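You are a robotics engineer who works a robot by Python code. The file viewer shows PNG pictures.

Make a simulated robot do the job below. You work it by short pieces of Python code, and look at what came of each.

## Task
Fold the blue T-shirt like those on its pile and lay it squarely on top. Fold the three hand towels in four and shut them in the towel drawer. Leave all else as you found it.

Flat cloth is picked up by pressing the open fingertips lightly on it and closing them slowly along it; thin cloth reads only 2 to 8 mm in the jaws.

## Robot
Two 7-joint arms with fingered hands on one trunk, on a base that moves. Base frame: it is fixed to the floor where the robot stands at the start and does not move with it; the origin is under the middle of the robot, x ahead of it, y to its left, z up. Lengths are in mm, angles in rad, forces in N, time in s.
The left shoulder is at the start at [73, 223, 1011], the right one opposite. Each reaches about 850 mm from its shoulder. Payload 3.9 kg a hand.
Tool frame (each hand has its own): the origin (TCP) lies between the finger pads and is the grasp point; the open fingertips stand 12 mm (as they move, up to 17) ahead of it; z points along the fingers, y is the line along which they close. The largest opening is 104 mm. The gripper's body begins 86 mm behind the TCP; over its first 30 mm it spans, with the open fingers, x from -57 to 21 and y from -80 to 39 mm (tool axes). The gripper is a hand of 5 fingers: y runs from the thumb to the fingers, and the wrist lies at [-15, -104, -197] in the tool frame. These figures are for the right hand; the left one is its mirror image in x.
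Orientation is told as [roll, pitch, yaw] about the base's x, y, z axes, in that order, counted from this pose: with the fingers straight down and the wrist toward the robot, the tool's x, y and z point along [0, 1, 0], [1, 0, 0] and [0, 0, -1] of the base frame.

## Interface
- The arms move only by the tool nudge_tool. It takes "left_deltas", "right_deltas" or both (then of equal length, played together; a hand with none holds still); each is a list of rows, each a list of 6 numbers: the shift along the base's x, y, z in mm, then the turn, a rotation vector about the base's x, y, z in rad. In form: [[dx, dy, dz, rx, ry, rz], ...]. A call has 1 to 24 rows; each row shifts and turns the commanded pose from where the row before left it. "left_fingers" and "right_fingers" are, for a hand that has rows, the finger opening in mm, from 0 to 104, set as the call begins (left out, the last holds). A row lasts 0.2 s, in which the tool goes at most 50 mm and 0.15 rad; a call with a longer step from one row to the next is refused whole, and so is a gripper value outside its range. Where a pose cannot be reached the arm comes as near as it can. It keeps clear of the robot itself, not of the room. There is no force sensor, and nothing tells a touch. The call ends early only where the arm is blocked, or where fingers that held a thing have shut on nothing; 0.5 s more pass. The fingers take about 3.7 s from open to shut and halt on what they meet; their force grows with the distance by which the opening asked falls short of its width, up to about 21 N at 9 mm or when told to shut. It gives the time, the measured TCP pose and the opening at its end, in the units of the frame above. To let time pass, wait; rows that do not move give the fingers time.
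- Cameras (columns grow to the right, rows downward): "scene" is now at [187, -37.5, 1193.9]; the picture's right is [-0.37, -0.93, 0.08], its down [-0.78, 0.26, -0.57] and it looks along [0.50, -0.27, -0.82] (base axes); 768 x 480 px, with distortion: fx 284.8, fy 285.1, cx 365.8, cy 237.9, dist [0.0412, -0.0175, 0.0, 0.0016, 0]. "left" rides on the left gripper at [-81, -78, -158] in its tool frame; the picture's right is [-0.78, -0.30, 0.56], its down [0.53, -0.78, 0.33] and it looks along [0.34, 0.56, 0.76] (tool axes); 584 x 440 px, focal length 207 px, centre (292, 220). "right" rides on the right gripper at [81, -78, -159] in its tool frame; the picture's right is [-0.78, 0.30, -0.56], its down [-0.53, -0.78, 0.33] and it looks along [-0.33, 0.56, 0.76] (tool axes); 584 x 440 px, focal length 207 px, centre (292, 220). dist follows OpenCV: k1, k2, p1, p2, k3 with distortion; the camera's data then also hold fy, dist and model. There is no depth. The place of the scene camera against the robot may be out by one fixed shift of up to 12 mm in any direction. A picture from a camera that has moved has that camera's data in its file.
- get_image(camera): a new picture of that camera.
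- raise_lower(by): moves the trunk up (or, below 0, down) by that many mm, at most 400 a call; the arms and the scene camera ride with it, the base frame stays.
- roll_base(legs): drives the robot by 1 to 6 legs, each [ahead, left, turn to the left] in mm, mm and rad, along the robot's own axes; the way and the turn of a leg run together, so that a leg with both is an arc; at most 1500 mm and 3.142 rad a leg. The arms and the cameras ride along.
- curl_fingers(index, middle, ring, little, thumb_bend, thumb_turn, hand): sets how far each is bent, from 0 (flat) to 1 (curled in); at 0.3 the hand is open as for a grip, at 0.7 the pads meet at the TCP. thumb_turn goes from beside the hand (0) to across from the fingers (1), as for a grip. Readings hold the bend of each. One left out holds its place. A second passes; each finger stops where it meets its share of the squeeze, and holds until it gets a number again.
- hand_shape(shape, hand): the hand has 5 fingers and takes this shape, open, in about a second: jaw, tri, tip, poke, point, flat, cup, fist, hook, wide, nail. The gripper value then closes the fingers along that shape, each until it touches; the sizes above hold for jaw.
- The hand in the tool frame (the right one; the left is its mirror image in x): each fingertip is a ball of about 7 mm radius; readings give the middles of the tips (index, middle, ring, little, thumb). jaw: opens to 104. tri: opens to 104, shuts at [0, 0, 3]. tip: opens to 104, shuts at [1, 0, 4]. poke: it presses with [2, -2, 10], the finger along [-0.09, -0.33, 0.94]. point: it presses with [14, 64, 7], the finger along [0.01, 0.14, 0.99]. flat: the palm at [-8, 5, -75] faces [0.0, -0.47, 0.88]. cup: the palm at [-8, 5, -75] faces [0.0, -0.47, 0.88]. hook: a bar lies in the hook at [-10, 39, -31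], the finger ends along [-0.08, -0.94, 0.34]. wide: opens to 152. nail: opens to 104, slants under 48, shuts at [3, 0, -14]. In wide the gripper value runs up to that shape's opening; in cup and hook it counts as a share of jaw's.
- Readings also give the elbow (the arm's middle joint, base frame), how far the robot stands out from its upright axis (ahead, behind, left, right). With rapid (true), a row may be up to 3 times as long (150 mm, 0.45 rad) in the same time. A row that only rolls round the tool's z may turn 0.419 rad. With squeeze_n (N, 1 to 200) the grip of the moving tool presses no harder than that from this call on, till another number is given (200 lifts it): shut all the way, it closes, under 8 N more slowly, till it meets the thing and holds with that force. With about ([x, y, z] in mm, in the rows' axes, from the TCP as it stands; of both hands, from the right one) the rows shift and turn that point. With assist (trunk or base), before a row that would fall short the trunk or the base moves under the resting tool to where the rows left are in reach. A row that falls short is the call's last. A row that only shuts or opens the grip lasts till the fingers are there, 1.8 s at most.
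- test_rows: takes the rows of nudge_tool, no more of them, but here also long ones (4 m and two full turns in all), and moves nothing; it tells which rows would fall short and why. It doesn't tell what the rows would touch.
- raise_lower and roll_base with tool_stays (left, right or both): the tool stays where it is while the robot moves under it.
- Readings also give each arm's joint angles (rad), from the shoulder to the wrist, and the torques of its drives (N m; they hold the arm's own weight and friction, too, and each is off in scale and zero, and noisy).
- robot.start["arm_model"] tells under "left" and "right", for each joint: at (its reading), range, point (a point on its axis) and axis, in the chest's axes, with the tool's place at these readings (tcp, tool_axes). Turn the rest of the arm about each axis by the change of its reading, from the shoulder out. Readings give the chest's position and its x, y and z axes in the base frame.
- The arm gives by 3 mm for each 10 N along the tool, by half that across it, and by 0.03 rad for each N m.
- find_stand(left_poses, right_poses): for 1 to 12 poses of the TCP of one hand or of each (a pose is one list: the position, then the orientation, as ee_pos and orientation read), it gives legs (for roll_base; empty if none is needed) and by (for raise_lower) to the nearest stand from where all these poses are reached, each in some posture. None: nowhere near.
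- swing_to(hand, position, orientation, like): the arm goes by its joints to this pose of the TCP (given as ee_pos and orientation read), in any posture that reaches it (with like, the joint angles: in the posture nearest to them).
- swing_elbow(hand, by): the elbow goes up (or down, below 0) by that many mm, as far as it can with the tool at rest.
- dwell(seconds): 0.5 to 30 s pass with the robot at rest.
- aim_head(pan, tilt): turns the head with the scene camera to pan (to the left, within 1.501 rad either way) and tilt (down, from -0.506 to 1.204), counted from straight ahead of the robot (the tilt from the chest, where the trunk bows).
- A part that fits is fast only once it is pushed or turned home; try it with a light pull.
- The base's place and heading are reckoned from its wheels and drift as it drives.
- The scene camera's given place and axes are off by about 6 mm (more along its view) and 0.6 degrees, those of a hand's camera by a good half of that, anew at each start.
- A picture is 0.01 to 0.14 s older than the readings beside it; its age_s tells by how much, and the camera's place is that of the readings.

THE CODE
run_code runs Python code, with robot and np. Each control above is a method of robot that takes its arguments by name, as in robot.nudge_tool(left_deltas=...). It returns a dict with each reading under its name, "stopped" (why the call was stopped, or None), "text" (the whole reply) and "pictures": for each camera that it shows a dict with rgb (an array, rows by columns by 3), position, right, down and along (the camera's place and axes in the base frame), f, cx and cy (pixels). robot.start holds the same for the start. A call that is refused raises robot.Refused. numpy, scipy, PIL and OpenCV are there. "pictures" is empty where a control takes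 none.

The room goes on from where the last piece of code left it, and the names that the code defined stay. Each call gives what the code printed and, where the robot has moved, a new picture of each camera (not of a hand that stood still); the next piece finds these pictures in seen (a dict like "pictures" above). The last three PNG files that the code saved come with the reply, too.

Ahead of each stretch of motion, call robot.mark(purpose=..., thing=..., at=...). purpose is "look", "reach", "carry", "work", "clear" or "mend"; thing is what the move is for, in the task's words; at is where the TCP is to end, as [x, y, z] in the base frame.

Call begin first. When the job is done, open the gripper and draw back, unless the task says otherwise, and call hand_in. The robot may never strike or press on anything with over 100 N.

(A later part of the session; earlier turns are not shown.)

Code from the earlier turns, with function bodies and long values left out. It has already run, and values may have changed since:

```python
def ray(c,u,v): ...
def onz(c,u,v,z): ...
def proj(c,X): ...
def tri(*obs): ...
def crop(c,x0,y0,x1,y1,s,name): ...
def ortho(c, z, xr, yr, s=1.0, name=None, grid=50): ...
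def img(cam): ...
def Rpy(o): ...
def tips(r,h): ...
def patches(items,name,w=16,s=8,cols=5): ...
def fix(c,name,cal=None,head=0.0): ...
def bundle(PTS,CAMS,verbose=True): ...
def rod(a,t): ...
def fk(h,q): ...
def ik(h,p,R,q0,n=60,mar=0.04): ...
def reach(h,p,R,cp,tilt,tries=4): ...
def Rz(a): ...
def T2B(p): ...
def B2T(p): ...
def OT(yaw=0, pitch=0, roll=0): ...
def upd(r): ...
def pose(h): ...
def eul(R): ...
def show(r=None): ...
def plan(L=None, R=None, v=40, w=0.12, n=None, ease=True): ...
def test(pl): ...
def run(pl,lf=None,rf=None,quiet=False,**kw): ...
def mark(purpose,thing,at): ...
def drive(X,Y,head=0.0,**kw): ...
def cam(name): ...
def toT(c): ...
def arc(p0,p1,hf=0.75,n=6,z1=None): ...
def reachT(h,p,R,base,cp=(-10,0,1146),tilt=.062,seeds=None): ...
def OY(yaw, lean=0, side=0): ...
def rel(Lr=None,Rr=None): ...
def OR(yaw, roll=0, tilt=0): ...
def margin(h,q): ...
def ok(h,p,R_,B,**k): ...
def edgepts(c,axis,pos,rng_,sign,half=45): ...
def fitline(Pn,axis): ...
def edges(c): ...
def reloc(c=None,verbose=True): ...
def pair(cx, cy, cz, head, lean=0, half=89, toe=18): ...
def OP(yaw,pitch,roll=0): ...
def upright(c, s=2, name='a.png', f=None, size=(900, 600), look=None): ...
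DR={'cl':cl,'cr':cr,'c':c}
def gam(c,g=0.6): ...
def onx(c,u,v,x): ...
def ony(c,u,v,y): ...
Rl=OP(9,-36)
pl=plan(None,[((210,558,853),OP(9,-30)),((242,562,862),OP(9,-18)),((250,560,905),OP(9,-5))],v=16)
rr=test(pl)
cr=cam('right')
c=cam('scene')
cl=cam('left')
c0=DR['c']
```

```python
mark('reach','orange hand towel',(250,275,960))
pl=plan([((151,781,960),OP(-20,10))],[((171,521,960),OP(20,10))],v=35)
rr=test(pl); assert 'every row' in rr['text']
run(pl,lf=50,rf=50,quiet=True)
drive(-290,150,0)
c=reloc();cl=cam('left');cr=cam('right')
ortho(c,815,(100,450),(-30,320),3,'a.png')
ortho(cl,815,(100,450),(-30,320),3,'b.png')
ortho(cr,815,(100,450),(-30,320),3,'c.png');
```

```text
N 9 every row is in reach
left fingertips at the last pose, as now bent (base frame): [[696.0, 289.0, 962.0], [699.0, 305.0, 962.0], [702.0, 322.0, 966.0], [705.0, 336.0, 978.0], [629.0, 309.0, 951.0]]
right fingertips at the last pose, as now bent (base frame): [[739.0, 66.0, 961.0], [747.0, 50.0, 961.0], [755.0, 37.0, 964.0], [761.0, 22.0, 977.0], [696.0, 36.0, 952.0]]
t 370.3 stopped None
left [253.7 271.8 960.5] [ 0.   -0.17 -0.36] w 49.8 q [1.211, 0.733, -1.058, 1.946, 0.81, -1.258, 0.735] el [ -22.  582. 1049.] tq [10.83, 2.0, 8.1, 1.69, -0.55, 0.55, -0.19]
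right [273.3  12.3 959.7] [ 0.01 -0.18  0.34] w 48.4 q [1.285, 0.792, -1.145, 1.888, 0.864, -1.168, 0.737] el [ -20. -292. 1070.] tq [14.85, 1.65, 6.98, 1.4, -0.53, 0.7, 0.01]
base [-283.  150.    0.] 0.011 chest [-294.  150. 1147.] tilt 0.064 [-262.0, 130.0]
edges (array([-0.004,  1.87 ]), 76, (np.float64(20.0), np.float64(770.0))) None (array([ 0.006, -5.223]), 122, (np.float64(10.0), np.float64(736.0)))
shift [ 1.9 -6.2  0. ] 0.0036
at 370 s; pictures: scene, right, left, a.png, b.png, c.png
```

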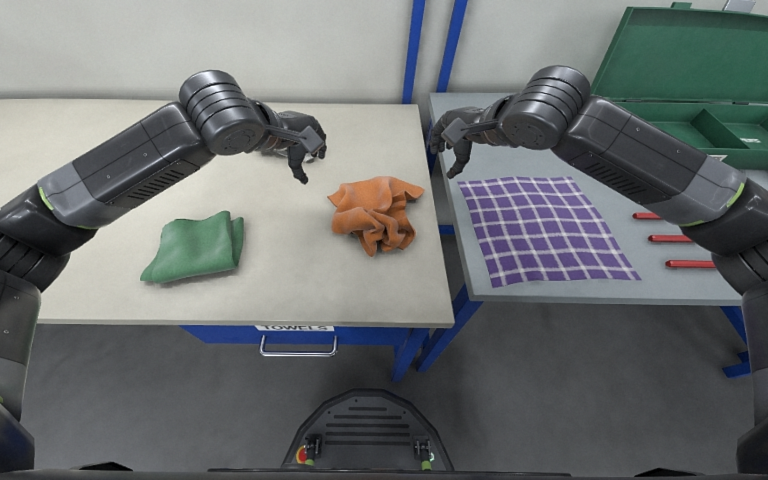

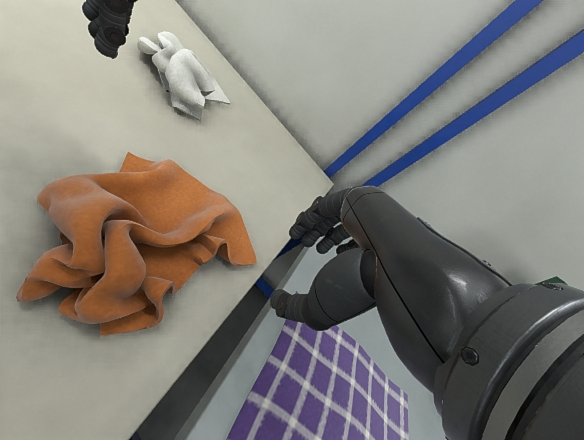

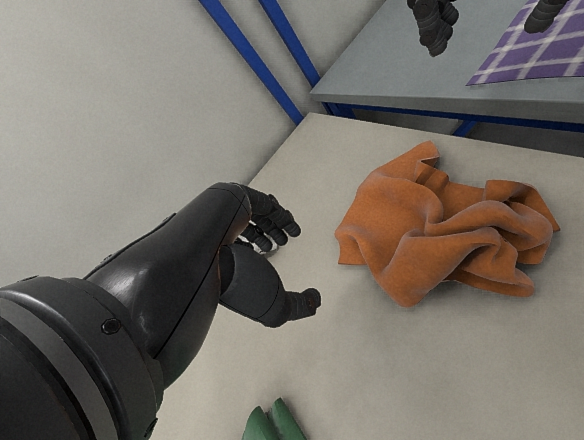

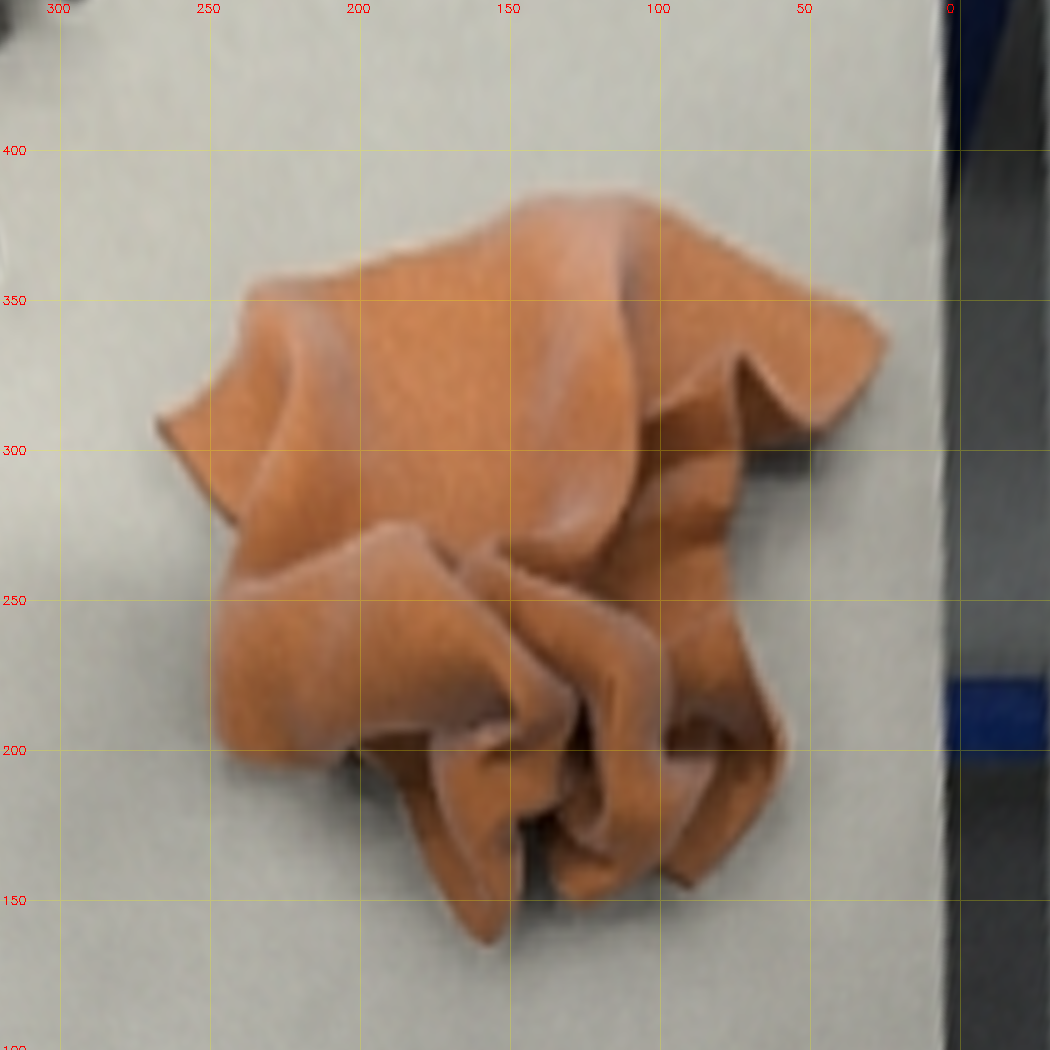

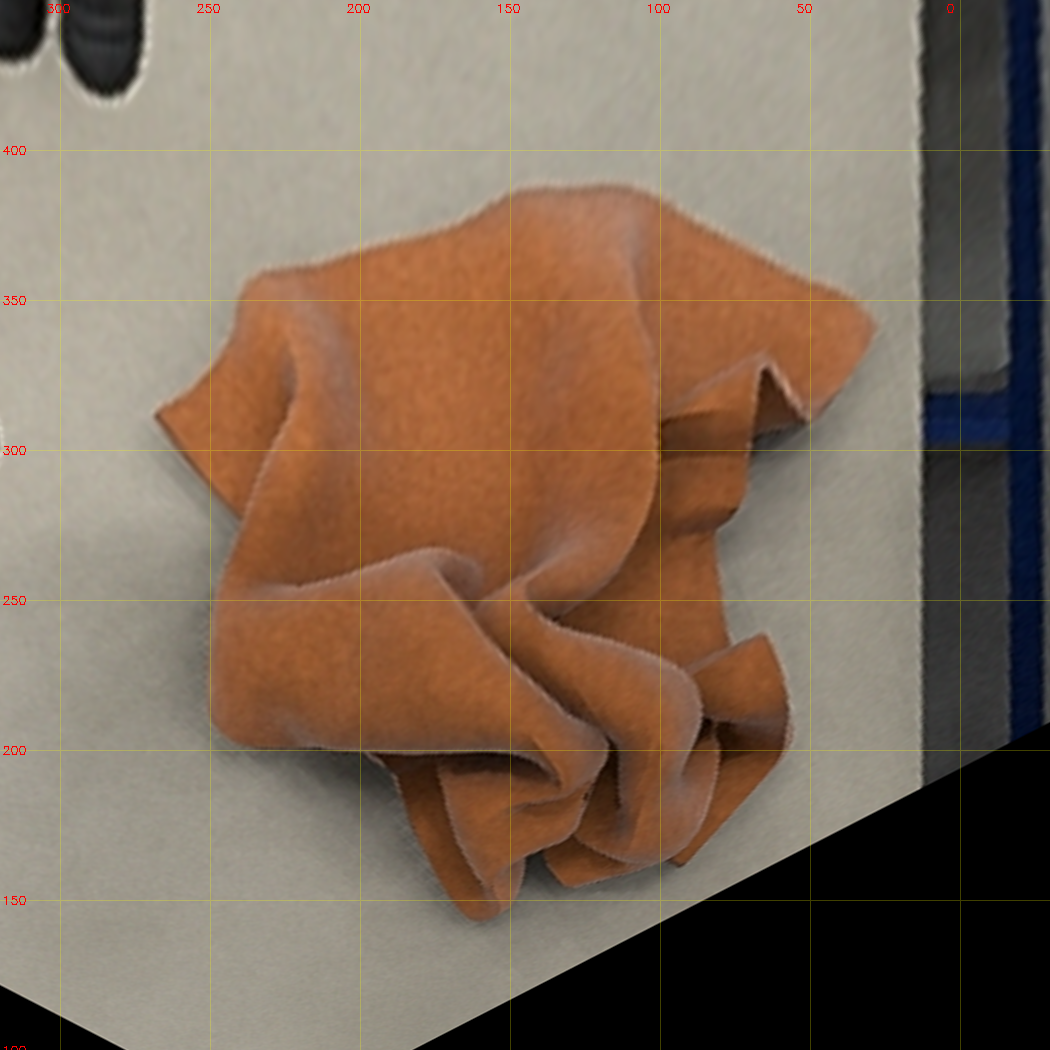

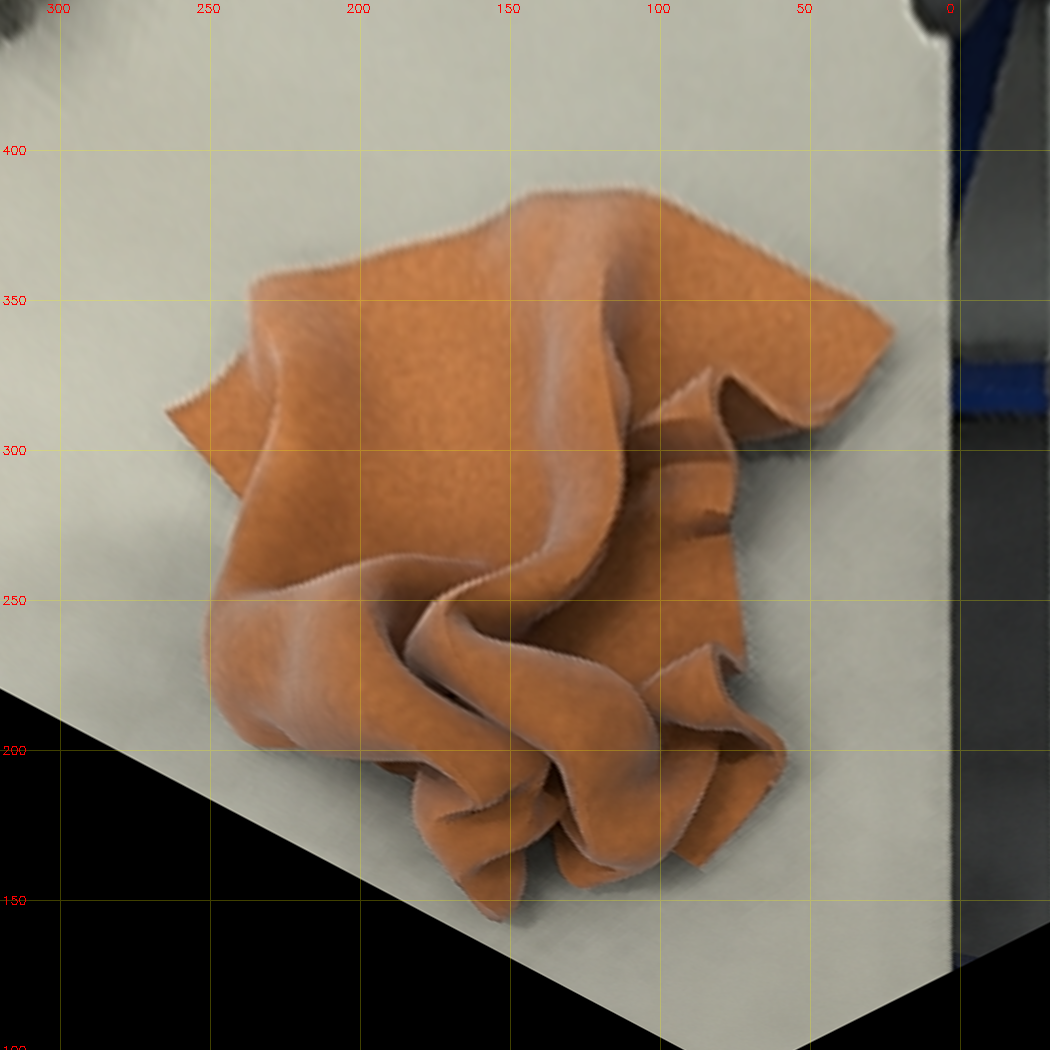

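```python
crop(cl,325,215,395,295,12,'a.png'); crop(cr,105,140,195,200,12,'b.png'); crop(cr,195,195,270,280,12,'c.png')
print('A',tri((cl,338.5,264),(cr,128,152.5),(c,327.5,197)))
print('B',tri((cl,430,141),(cr,256.5,263.5),(c,424.5,189.5)))
```

```text
A (array([315.8, 268.7, 805.5]), [0.8, 1.1, 1.3])
B (array([348.9,  18.7, 801.1]), [0.2, 1.0, 0.8])
at 370 s; pictures: a.png, b.png, c.png
```

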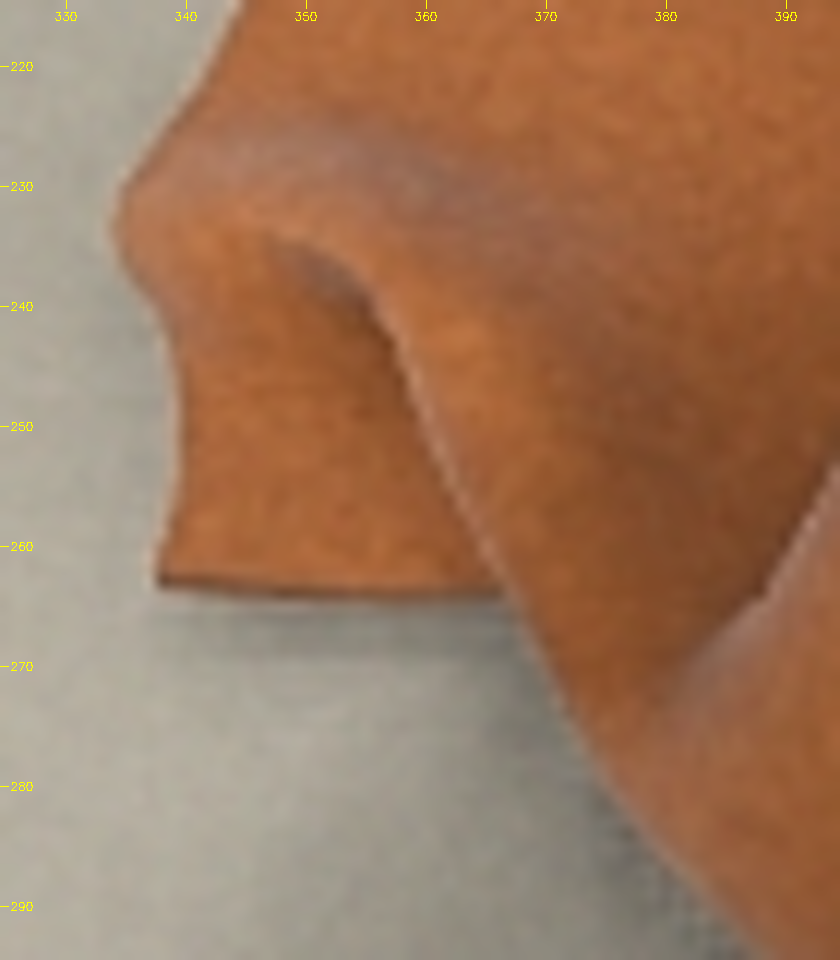

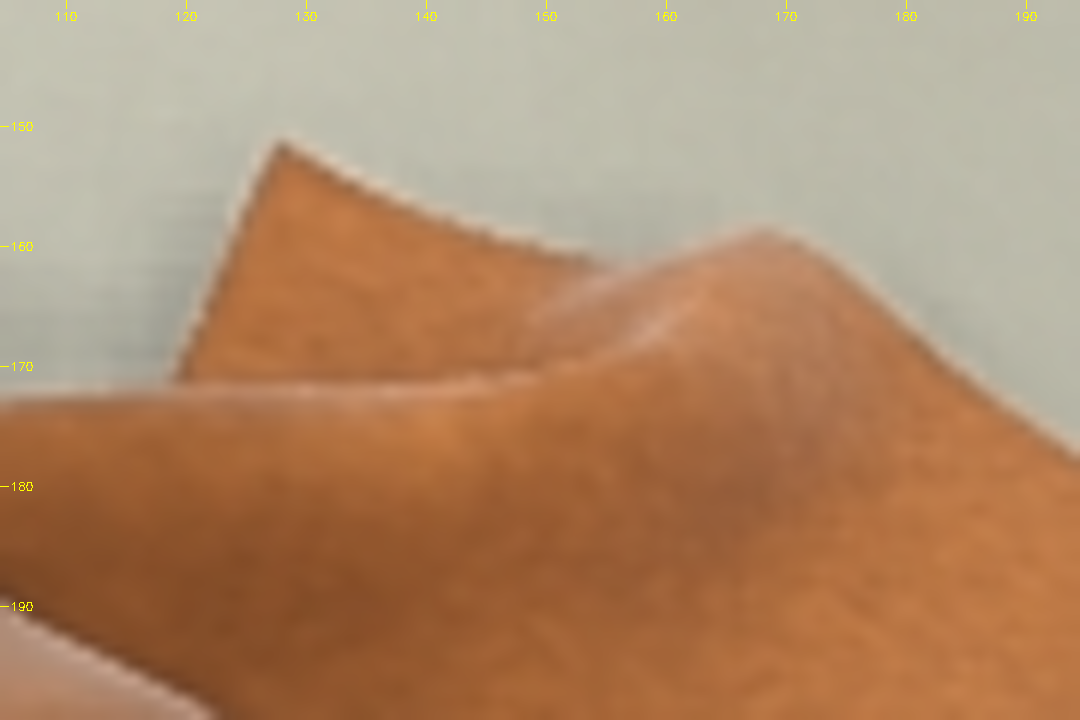

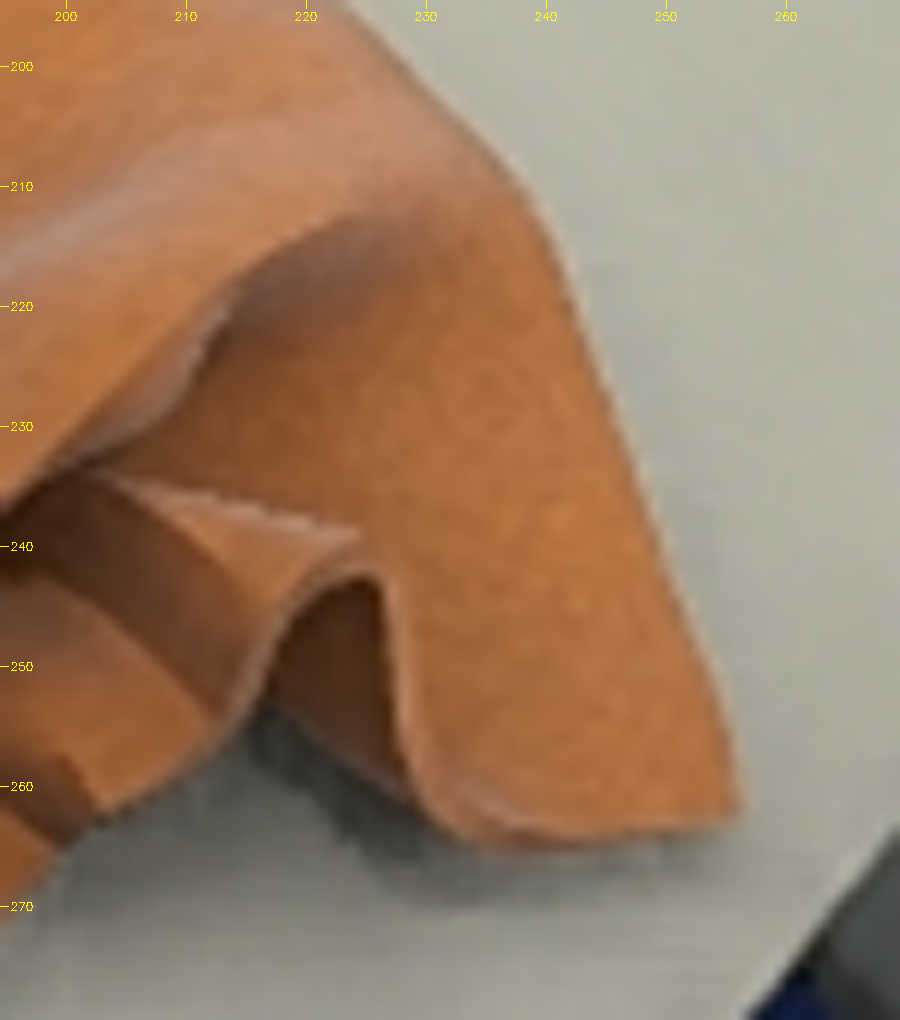

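```python
mark('reach','orange hand towel',(318,243,813))
RA=OR(-30,0,3);RB=OR(12,0,2)
pl=plan([((312,247,865),RA),((318,243,835),RA),((318,243,813),RA)],[((338,48,865),RB),((344,52,835),RB),((344,52,812.5),RB)],v=22)
rr=test(pl); assert 'every row' in rr['text']
run(pl,lf=44,rf=44,quiet=True)
run(rel([[0,0,0]]*9,[[0,0,0]]*9),lf=0,rf=0,quiet=True)
mark('work','orange hand towel',(300,270,900))
run(plan([((314,250,845),RA),((300,272,900),OR(-22,0,3))],[((338,54,845),RB),((318,58,900),RB)],v=20))
c=cam('scene');cl=cam('left');cr=cam('right')
upright(cl,look=(290,230,870),f=600,name='a.png',size=(1000,700))
upright(cr,look=(300,90,870),f=600,name='b.png',size=(1000,700))
crop(c,290,110,460,270,6,'c.png')
```

```text
N 10 every row is in reach
left fingertips at the last pose, as now bent (base frame): [[931.0, -229.0, 811.0], [937.0, -213.0, 811.0], [945.0, -198.0, 815.0], [950.0, -185.0, 827.0], [873.0, -199.0, 809.0]]
right fingertips at the last pose, as now bent (base frame): [[985.0, -379.0, 810.0], [991.0, -395.0, 810.0], [996.0, -410.0, 814.0], [1003.0, -425.0, 826.0], [926.0, -407.0, 809.0]]
t 378.6 stopped None
left [299.3 271.3 898.3] [ 0.   -0.05 -0.38] w 0.0 q [1.206, 0.597, -1.121, 1.63, 0.871, -1.18, 0.562] el [   1.  552. 1036.] tq [11.73, 5.28, 8.16, 1.27, -0.96, -0.56, -0.41]
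right [316.9  59.3 898. ] [ 0.   -0.03  0.21] w 0.0 q [1.286, 0.529, -1.222, 1.56, 0.798, -1.234, 0.792] el [  22. -213. 1052.] tq [18.28, 2.92, 7.66, 0.88, -1.18, -0.37, -0.25]
base [-284.  157.    0.] 0.007 chest [-294.  158. 1147.] tilt 0.064 [-262.0, 130.0]
at 379 s; pictures: scene, right, left, a.png, b.png, c.png
```

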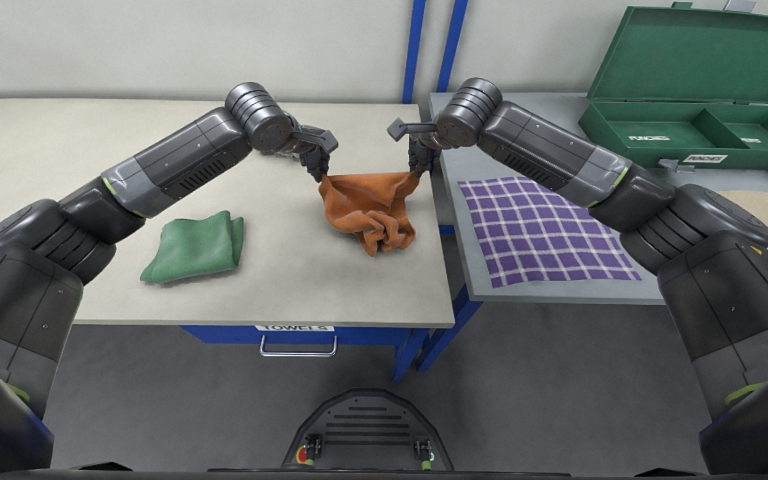

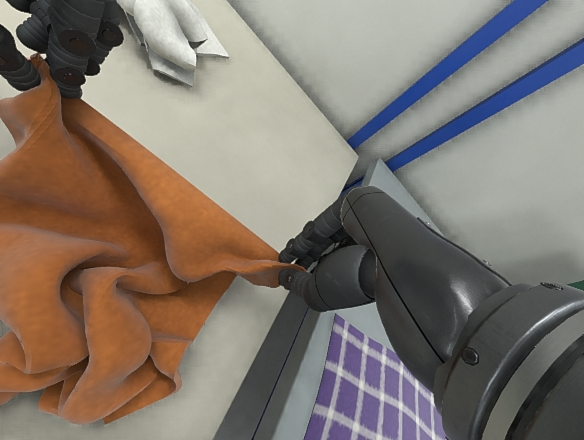

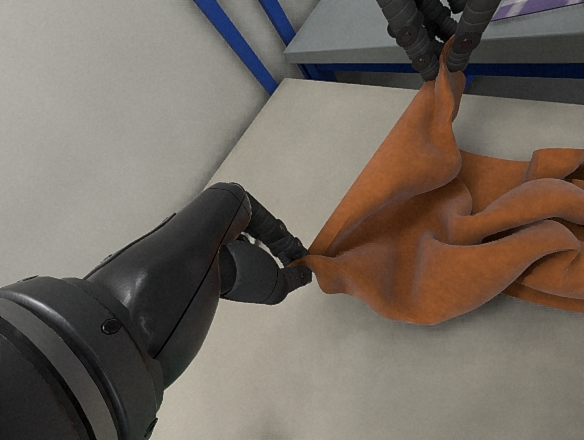

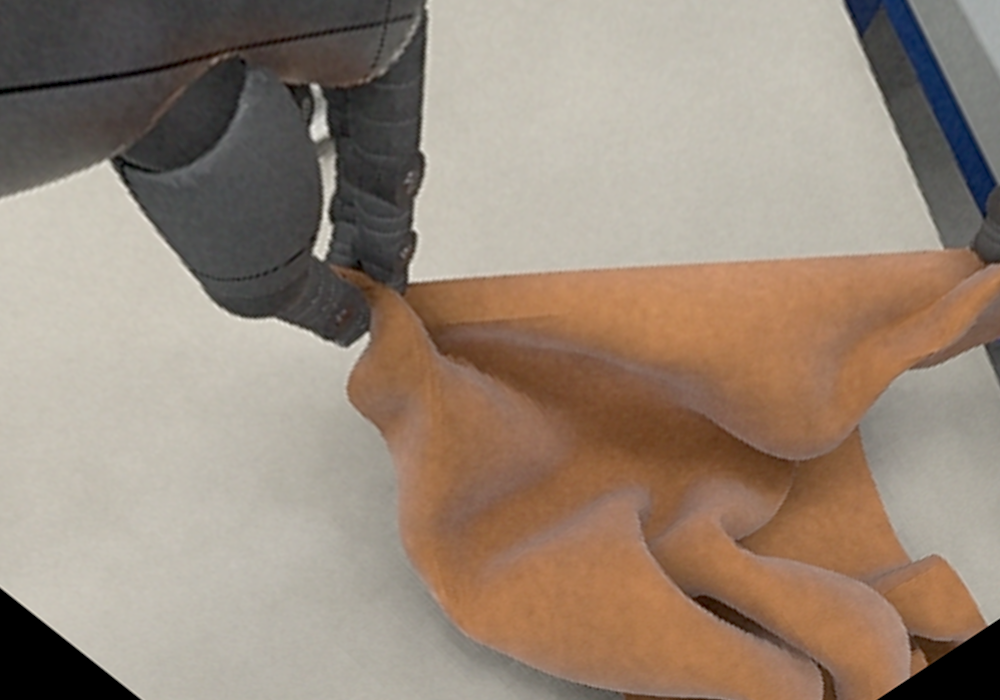

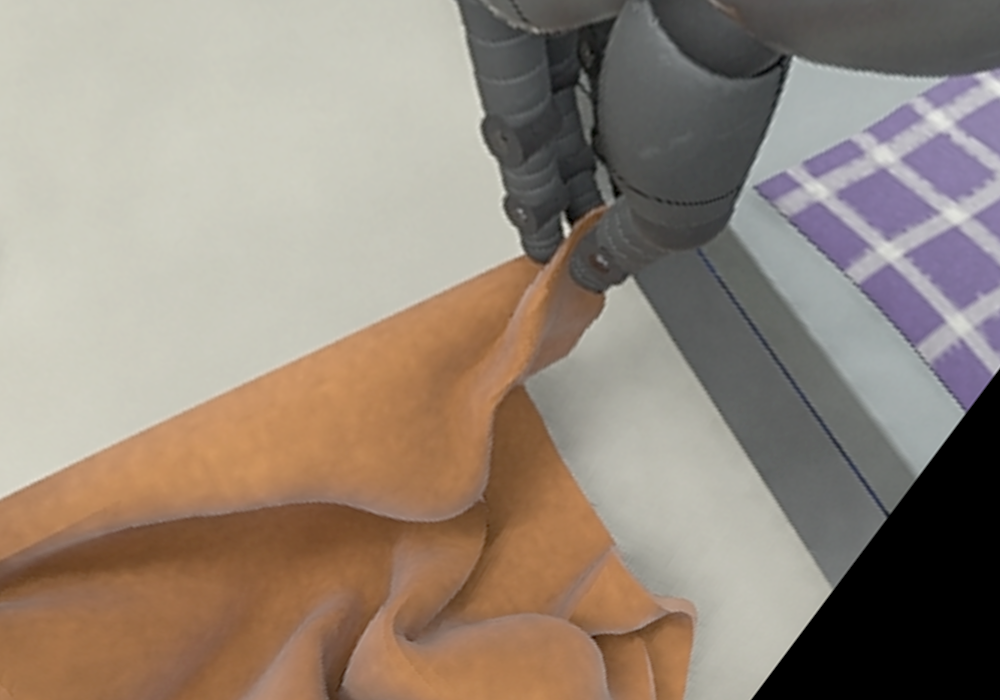

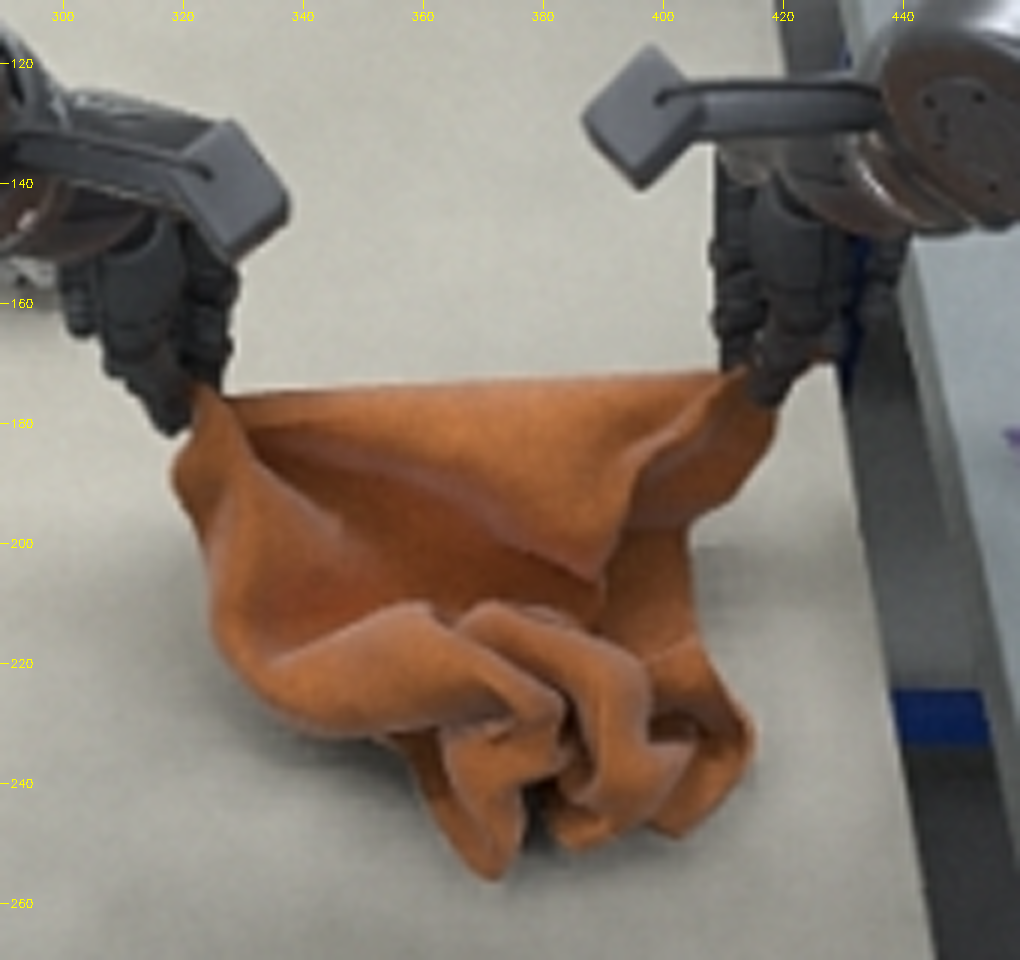

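```python
mark('work','orange hand towel',(190,325,1175))
pl=plan([((262,290,1000),OP(-20,15)),((215,315,1120),OP(-18,35)),((190,325,1175),OP(-16,45))],[((270,80,1000),OP(14,15)),((217,105,1120),OP(16,35)),((190,115,1175),OP(16,45))],v=32)
rr=test(pl); assert 'every row' in rr['text']
run(pl)
c=cam('scene');cl=cam('left');cr=cam('right')
crop(c,220,20,470,300,3.5,'c.png')
```

```text
N 12 every row is in reach
left fingertips at the last pose, as now bent (base frame): [[771.0, -153.0, 1174.0], [774.0, -138.0, 1174.0], [770.0, -119.0, 1174.0], [764.0, -104.0, 1185.0], [760.0, -146.0, 1163.0]]
right fingertips at the last pose, as now bent (base frame): [[798.0, -350.0, 1174.0], [805.0, -366.0, 1174.0], [808.0, -383.0, 1174.0], [807.0, -400.0, 1185.0], [790.0, -361.0, 1164.0]]
t 381.8 stopped None
left [ 191.1  326.7 1174.3] [-0.   -0.78 -0.28] w 0.0 q [1.283, 1.03, -0.747, 2.403, 0.646, -1.215, 0.991] el [ -85.  656. 1097.] tq [7.18, 4.51, 7.16, -0.62, -1.33, 0.01, -0.28]
right [ 190.5  113.6 1174.2] [ 0.01 -0.78  0.28] w 0.0 q [1.497, 0.6, -1.033, 2.342, 0.415, -1.55, 1.162] el [  24. -236. 1118.] tq [13.44, 1.42, 6.27, -1.14, -1.23, 0.06, -0.1]
base [-284.  157.    0.] 0.007 chest [-296.  158. 1147.] tilt 0.063 [-262.0, 130.0]
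at 383 s; pictures: scene, right, left, c.png
```

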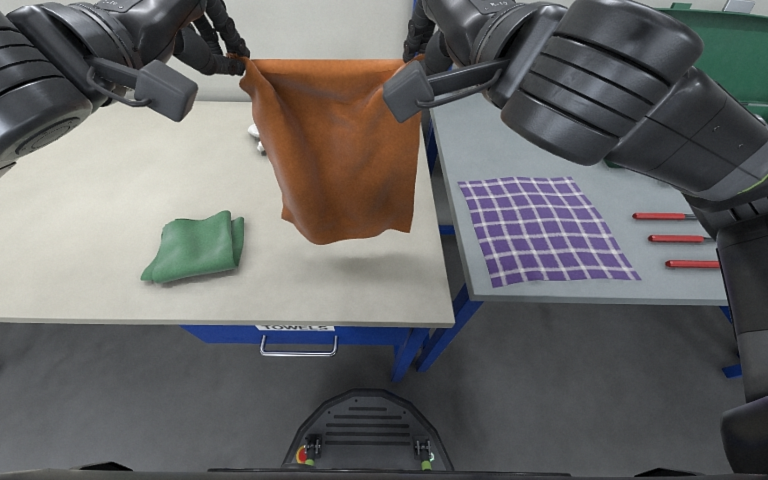

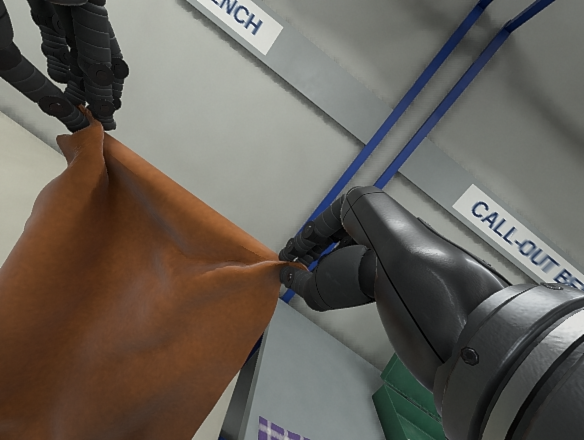

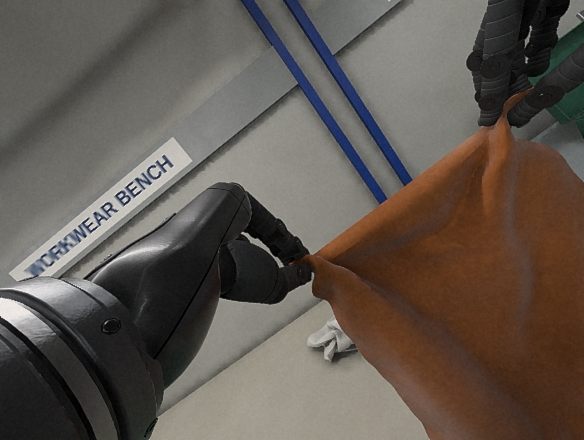

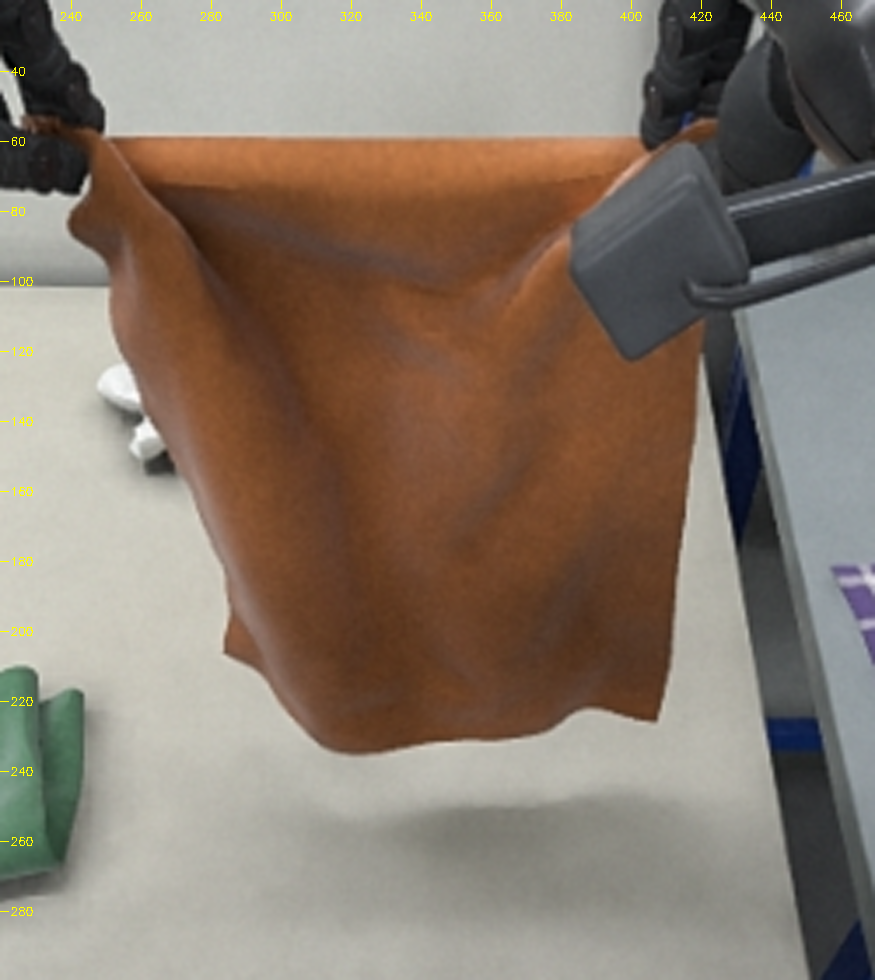

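```python
for X in (180,200,220): print(X,onx(c,407.5,225,X),onx(c,322,235,X),onx(c,283.5,206,X+50))
B=(-410,195,0)
print([ok(h,(-16,Y,797),OP(y,78),B) for h,Y,y in (('left',355,-5),('right',105,5))],[ok(h,(270,Y,840),OP(y,-25),B) for h,Y,y in (('left',355,-5),('right',105,5))])
```

```text
180 [180.     84.074 866.531] [180.    265.929 827.246] [230.    350.545 863.82 ]
200 [200.     79.513 841.28 ] [200.    271.275 799.855] [250.    359.309 841.466]
220 [220.     74.952 816.029] [220.    276.622 772.464] [270.    368.072 819.112]
['0.45 ', '0.37 '] ['  -  ', '  -  ']
at 383 s; pictures: none, as the robot has not moved
```

```python
mark('work','orange hand towel',(118,300,872))
ws=[((290,1160),45),((340,1125),45),((270,1040),45),((185,945),47),((118,872),50)]
pl=plan([((x,301,z),OP(-15,p)) for (x,z),p in ws],[((x,90,z),OP(15,p)) for (x,z),p in ws],v=30)
rr=test(pl); assert 'every row' in rr['text']
run(pl)
c=cam('scene');cl=cam('left');cr=cam('right')
ortho(c,804,(50,500),(-30,450),2,'a.png');
```

```text
N 20 every row is in reach
left fingertips at the last pose, as now bent (base frame): [[704.0, -188.0, 873.0], [706.0, -174.0, 873.0], [701.0, -155.0, 872.0], [694.0, -140.0, 882.0], [694.0, -181.0, 861.0]]
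right fingertips at the last pose, as now bent (base frame): [[731.0, -383.0, 873.0], [738.0, -399.0, 873.0], [739.0, -416.0, 872.0], [737.0, -434.0, 882.0], [723.0, -393.0, 862.0]]
t 388.9 stopped None
left [116.9 301.4 872.1] [-0.   -0.88 -0.25] w 0.0 q [0.14, 0.951, -0.93, 2.346, -0.948, -0.864, 1.566] el [-231.  638.  943.] tq [4.36, 8.2, 4.27, 4.62, -0.87, -0.63, -0.28]
right [116.4  90.4 873.5] [-0.   -0.88  0.26] w 0.0 q [0.578, 0.778, -1.442, 2.309, -0.909, -1.215, 1.536] el [-131. -281.  931.] tq [7.85, 4.27, 4.81, 5.3, -1.1, -0.29, 0.01]
base [-284.  157.    0.] 0.007 chest [-297.  158. 1147.] tilt 0.061 [-262.0, 130.0]
at 391 s; pictures: scene, right, left, a.png
```

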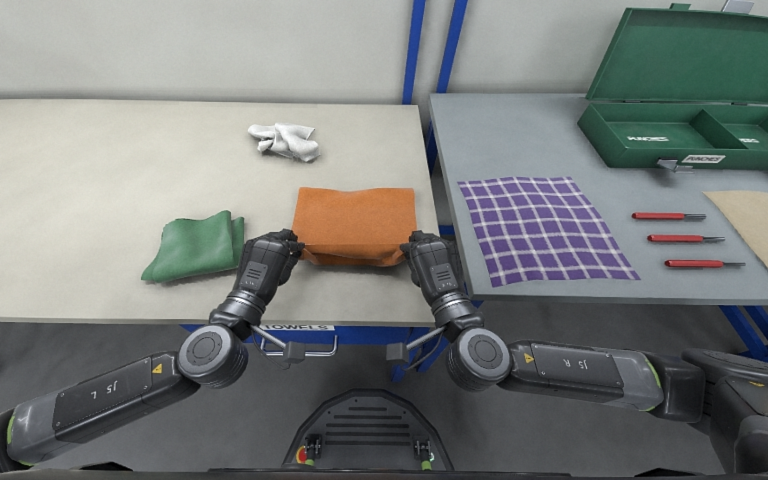

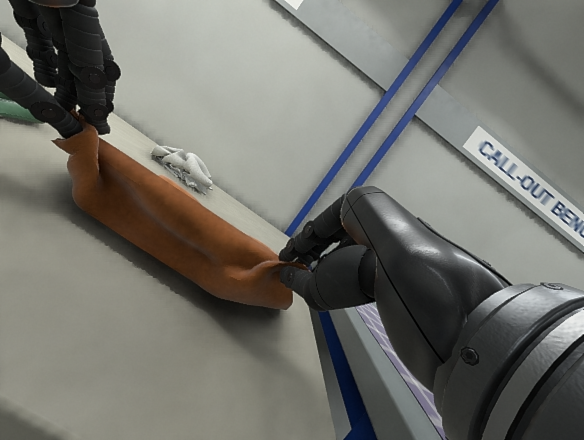

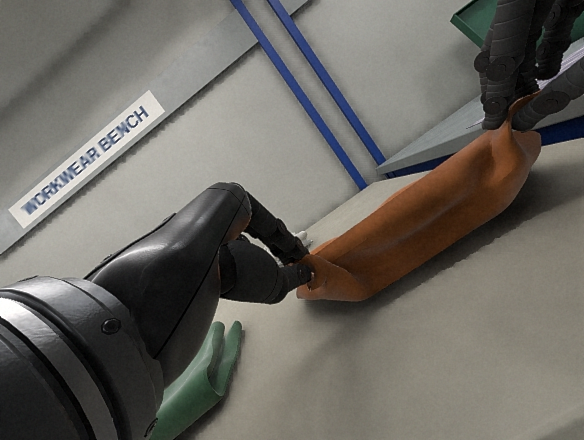

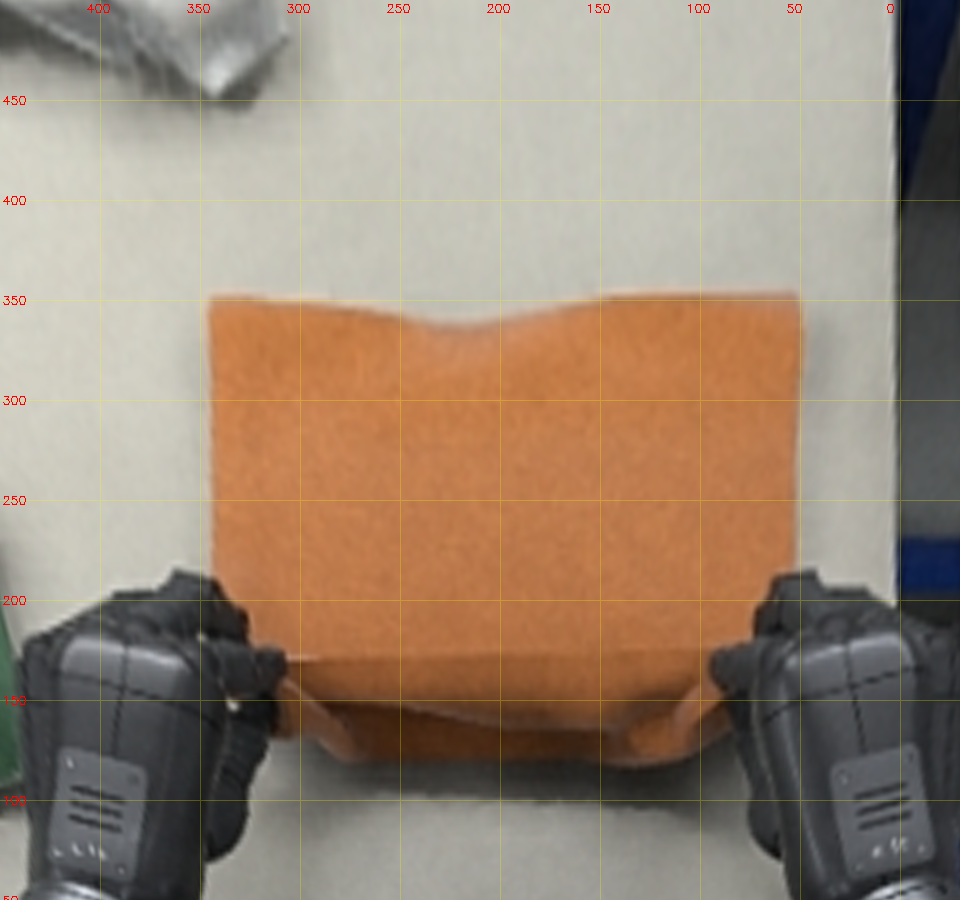

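```python
crop(c,285,175,425,235,9,'a.png')
upright(cr,look=(250,150,810),f=900,name='b.png',size=(1100,600));
```

```text
at 391 s; pictures: a.png, b.png
```

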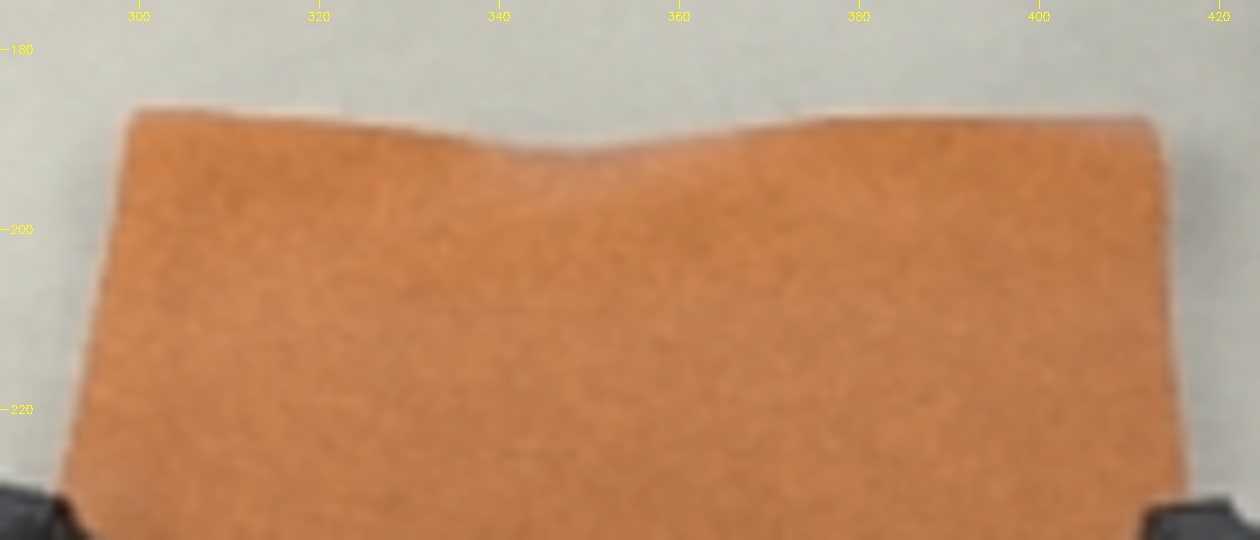

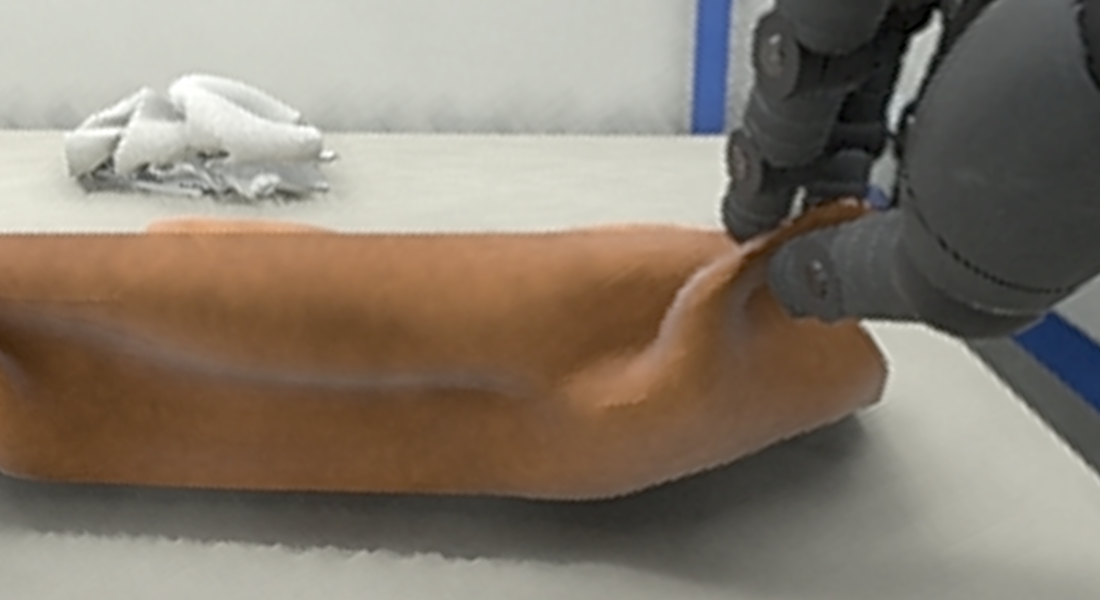

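```python
mark('mend','orange hand towel',(320,335,1180))
drive(-405,190,0)
c=reloc()
ws=[((70,980),50),((190,1110),50),((320,1180),50)]
pl=plan([((x,335,z),OP(-15,p)) for (x,z),p in ws],[((x,124,z),OP(15,p)) for (x,z),p in ws],v=32)
rr=test(pl); assert 'every row' in rr['text']
run(pl)
c=cam('scene');cl=cam('left');cr=cam('right')
crop(c,260,20,470,240,4,'c.png')
```

```text
t 392.9 stopped None
left [ -8.6 330.9 873.1] [-0.   -0.88 -0.26] w 0.0 q [0.14, 0.951, -0.93, 2.349, -0.946, -0.867, 1.562] el [-354.  670.  943.] tq [3.58, 7.42, 4.68, 4.47, -1.01, -0.64, -0.25]
right [ -9.7 119.7 874. ] [-0.   -0.88  0.26] w 0.0 q [0.578, 0.78, -1.442, 2.311, -0.908, -1.215, 1.536] el [-259. -251.  932.] tq [7.44, 3.68, 4.74, 4.96, -1.09, -0.4, -0.02]
base [-410.  192.    0.] 0.001 chest [-423.  190. 1147.] tilt 0.06 [-262.0, 129.0]
edges (array([-0.003,  1.167]), 46, (np.float64(480.0), np.float64(930.0))) None (array([0.004, 2.755]), 112, (np.float64(70.0), np.float64(736.0)))
shift [1.2 1.2 0. ] 0.0031
N 17 every row is in reach
left fingertips at the last pose, as now bent (base frame): [[901.0, -124.0, 1180.0], [903.0, -110.0, 1181.0], [898.0, -91.0, 1179.0], [891.0, -76.0, 1189.0], [891.0, -117.0, 1168.0]]
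right fingertips at the last pose, as now bent (base frame): [[928.0, -318.0, 1179.0], [935.0, -334.0, 1179.0], [937.0, -351.0, 1179.0], [935.0, -369.0, 1188.0], [921.0, -329.0, 1169.0]]
t 396.8 stopped None
left [ 321.8  334.4 1179.7] [-0.   -0.87 -0.26] w 0.0 q [1.415, 0.571, -0.935, 1.44, 0.492, -0.707, 0.693] el [-101.  574. 1096.] tq [12.79, 2.2, 7.87, 1.48, -0.84, 0.71, -0.22]
right [ 322.4  124.7 1179.6] [ 0.   -0.87  0.26] w 0.0 q [1.518, 0.426, -1.11, 1.386, 0.347, -0.756, 0.925] el [ -80. -154. 1120.] tq [19.02, 0.96, 7.37, 1.54, -0.91, 0.49, 0.0]
base [-410.  192.    0.] -0.002 chest [-419.  190. 1147.] tilt 0.064 [-262.0, 129.0]
at 398 s; pictures: scene, right, left, c.png
```

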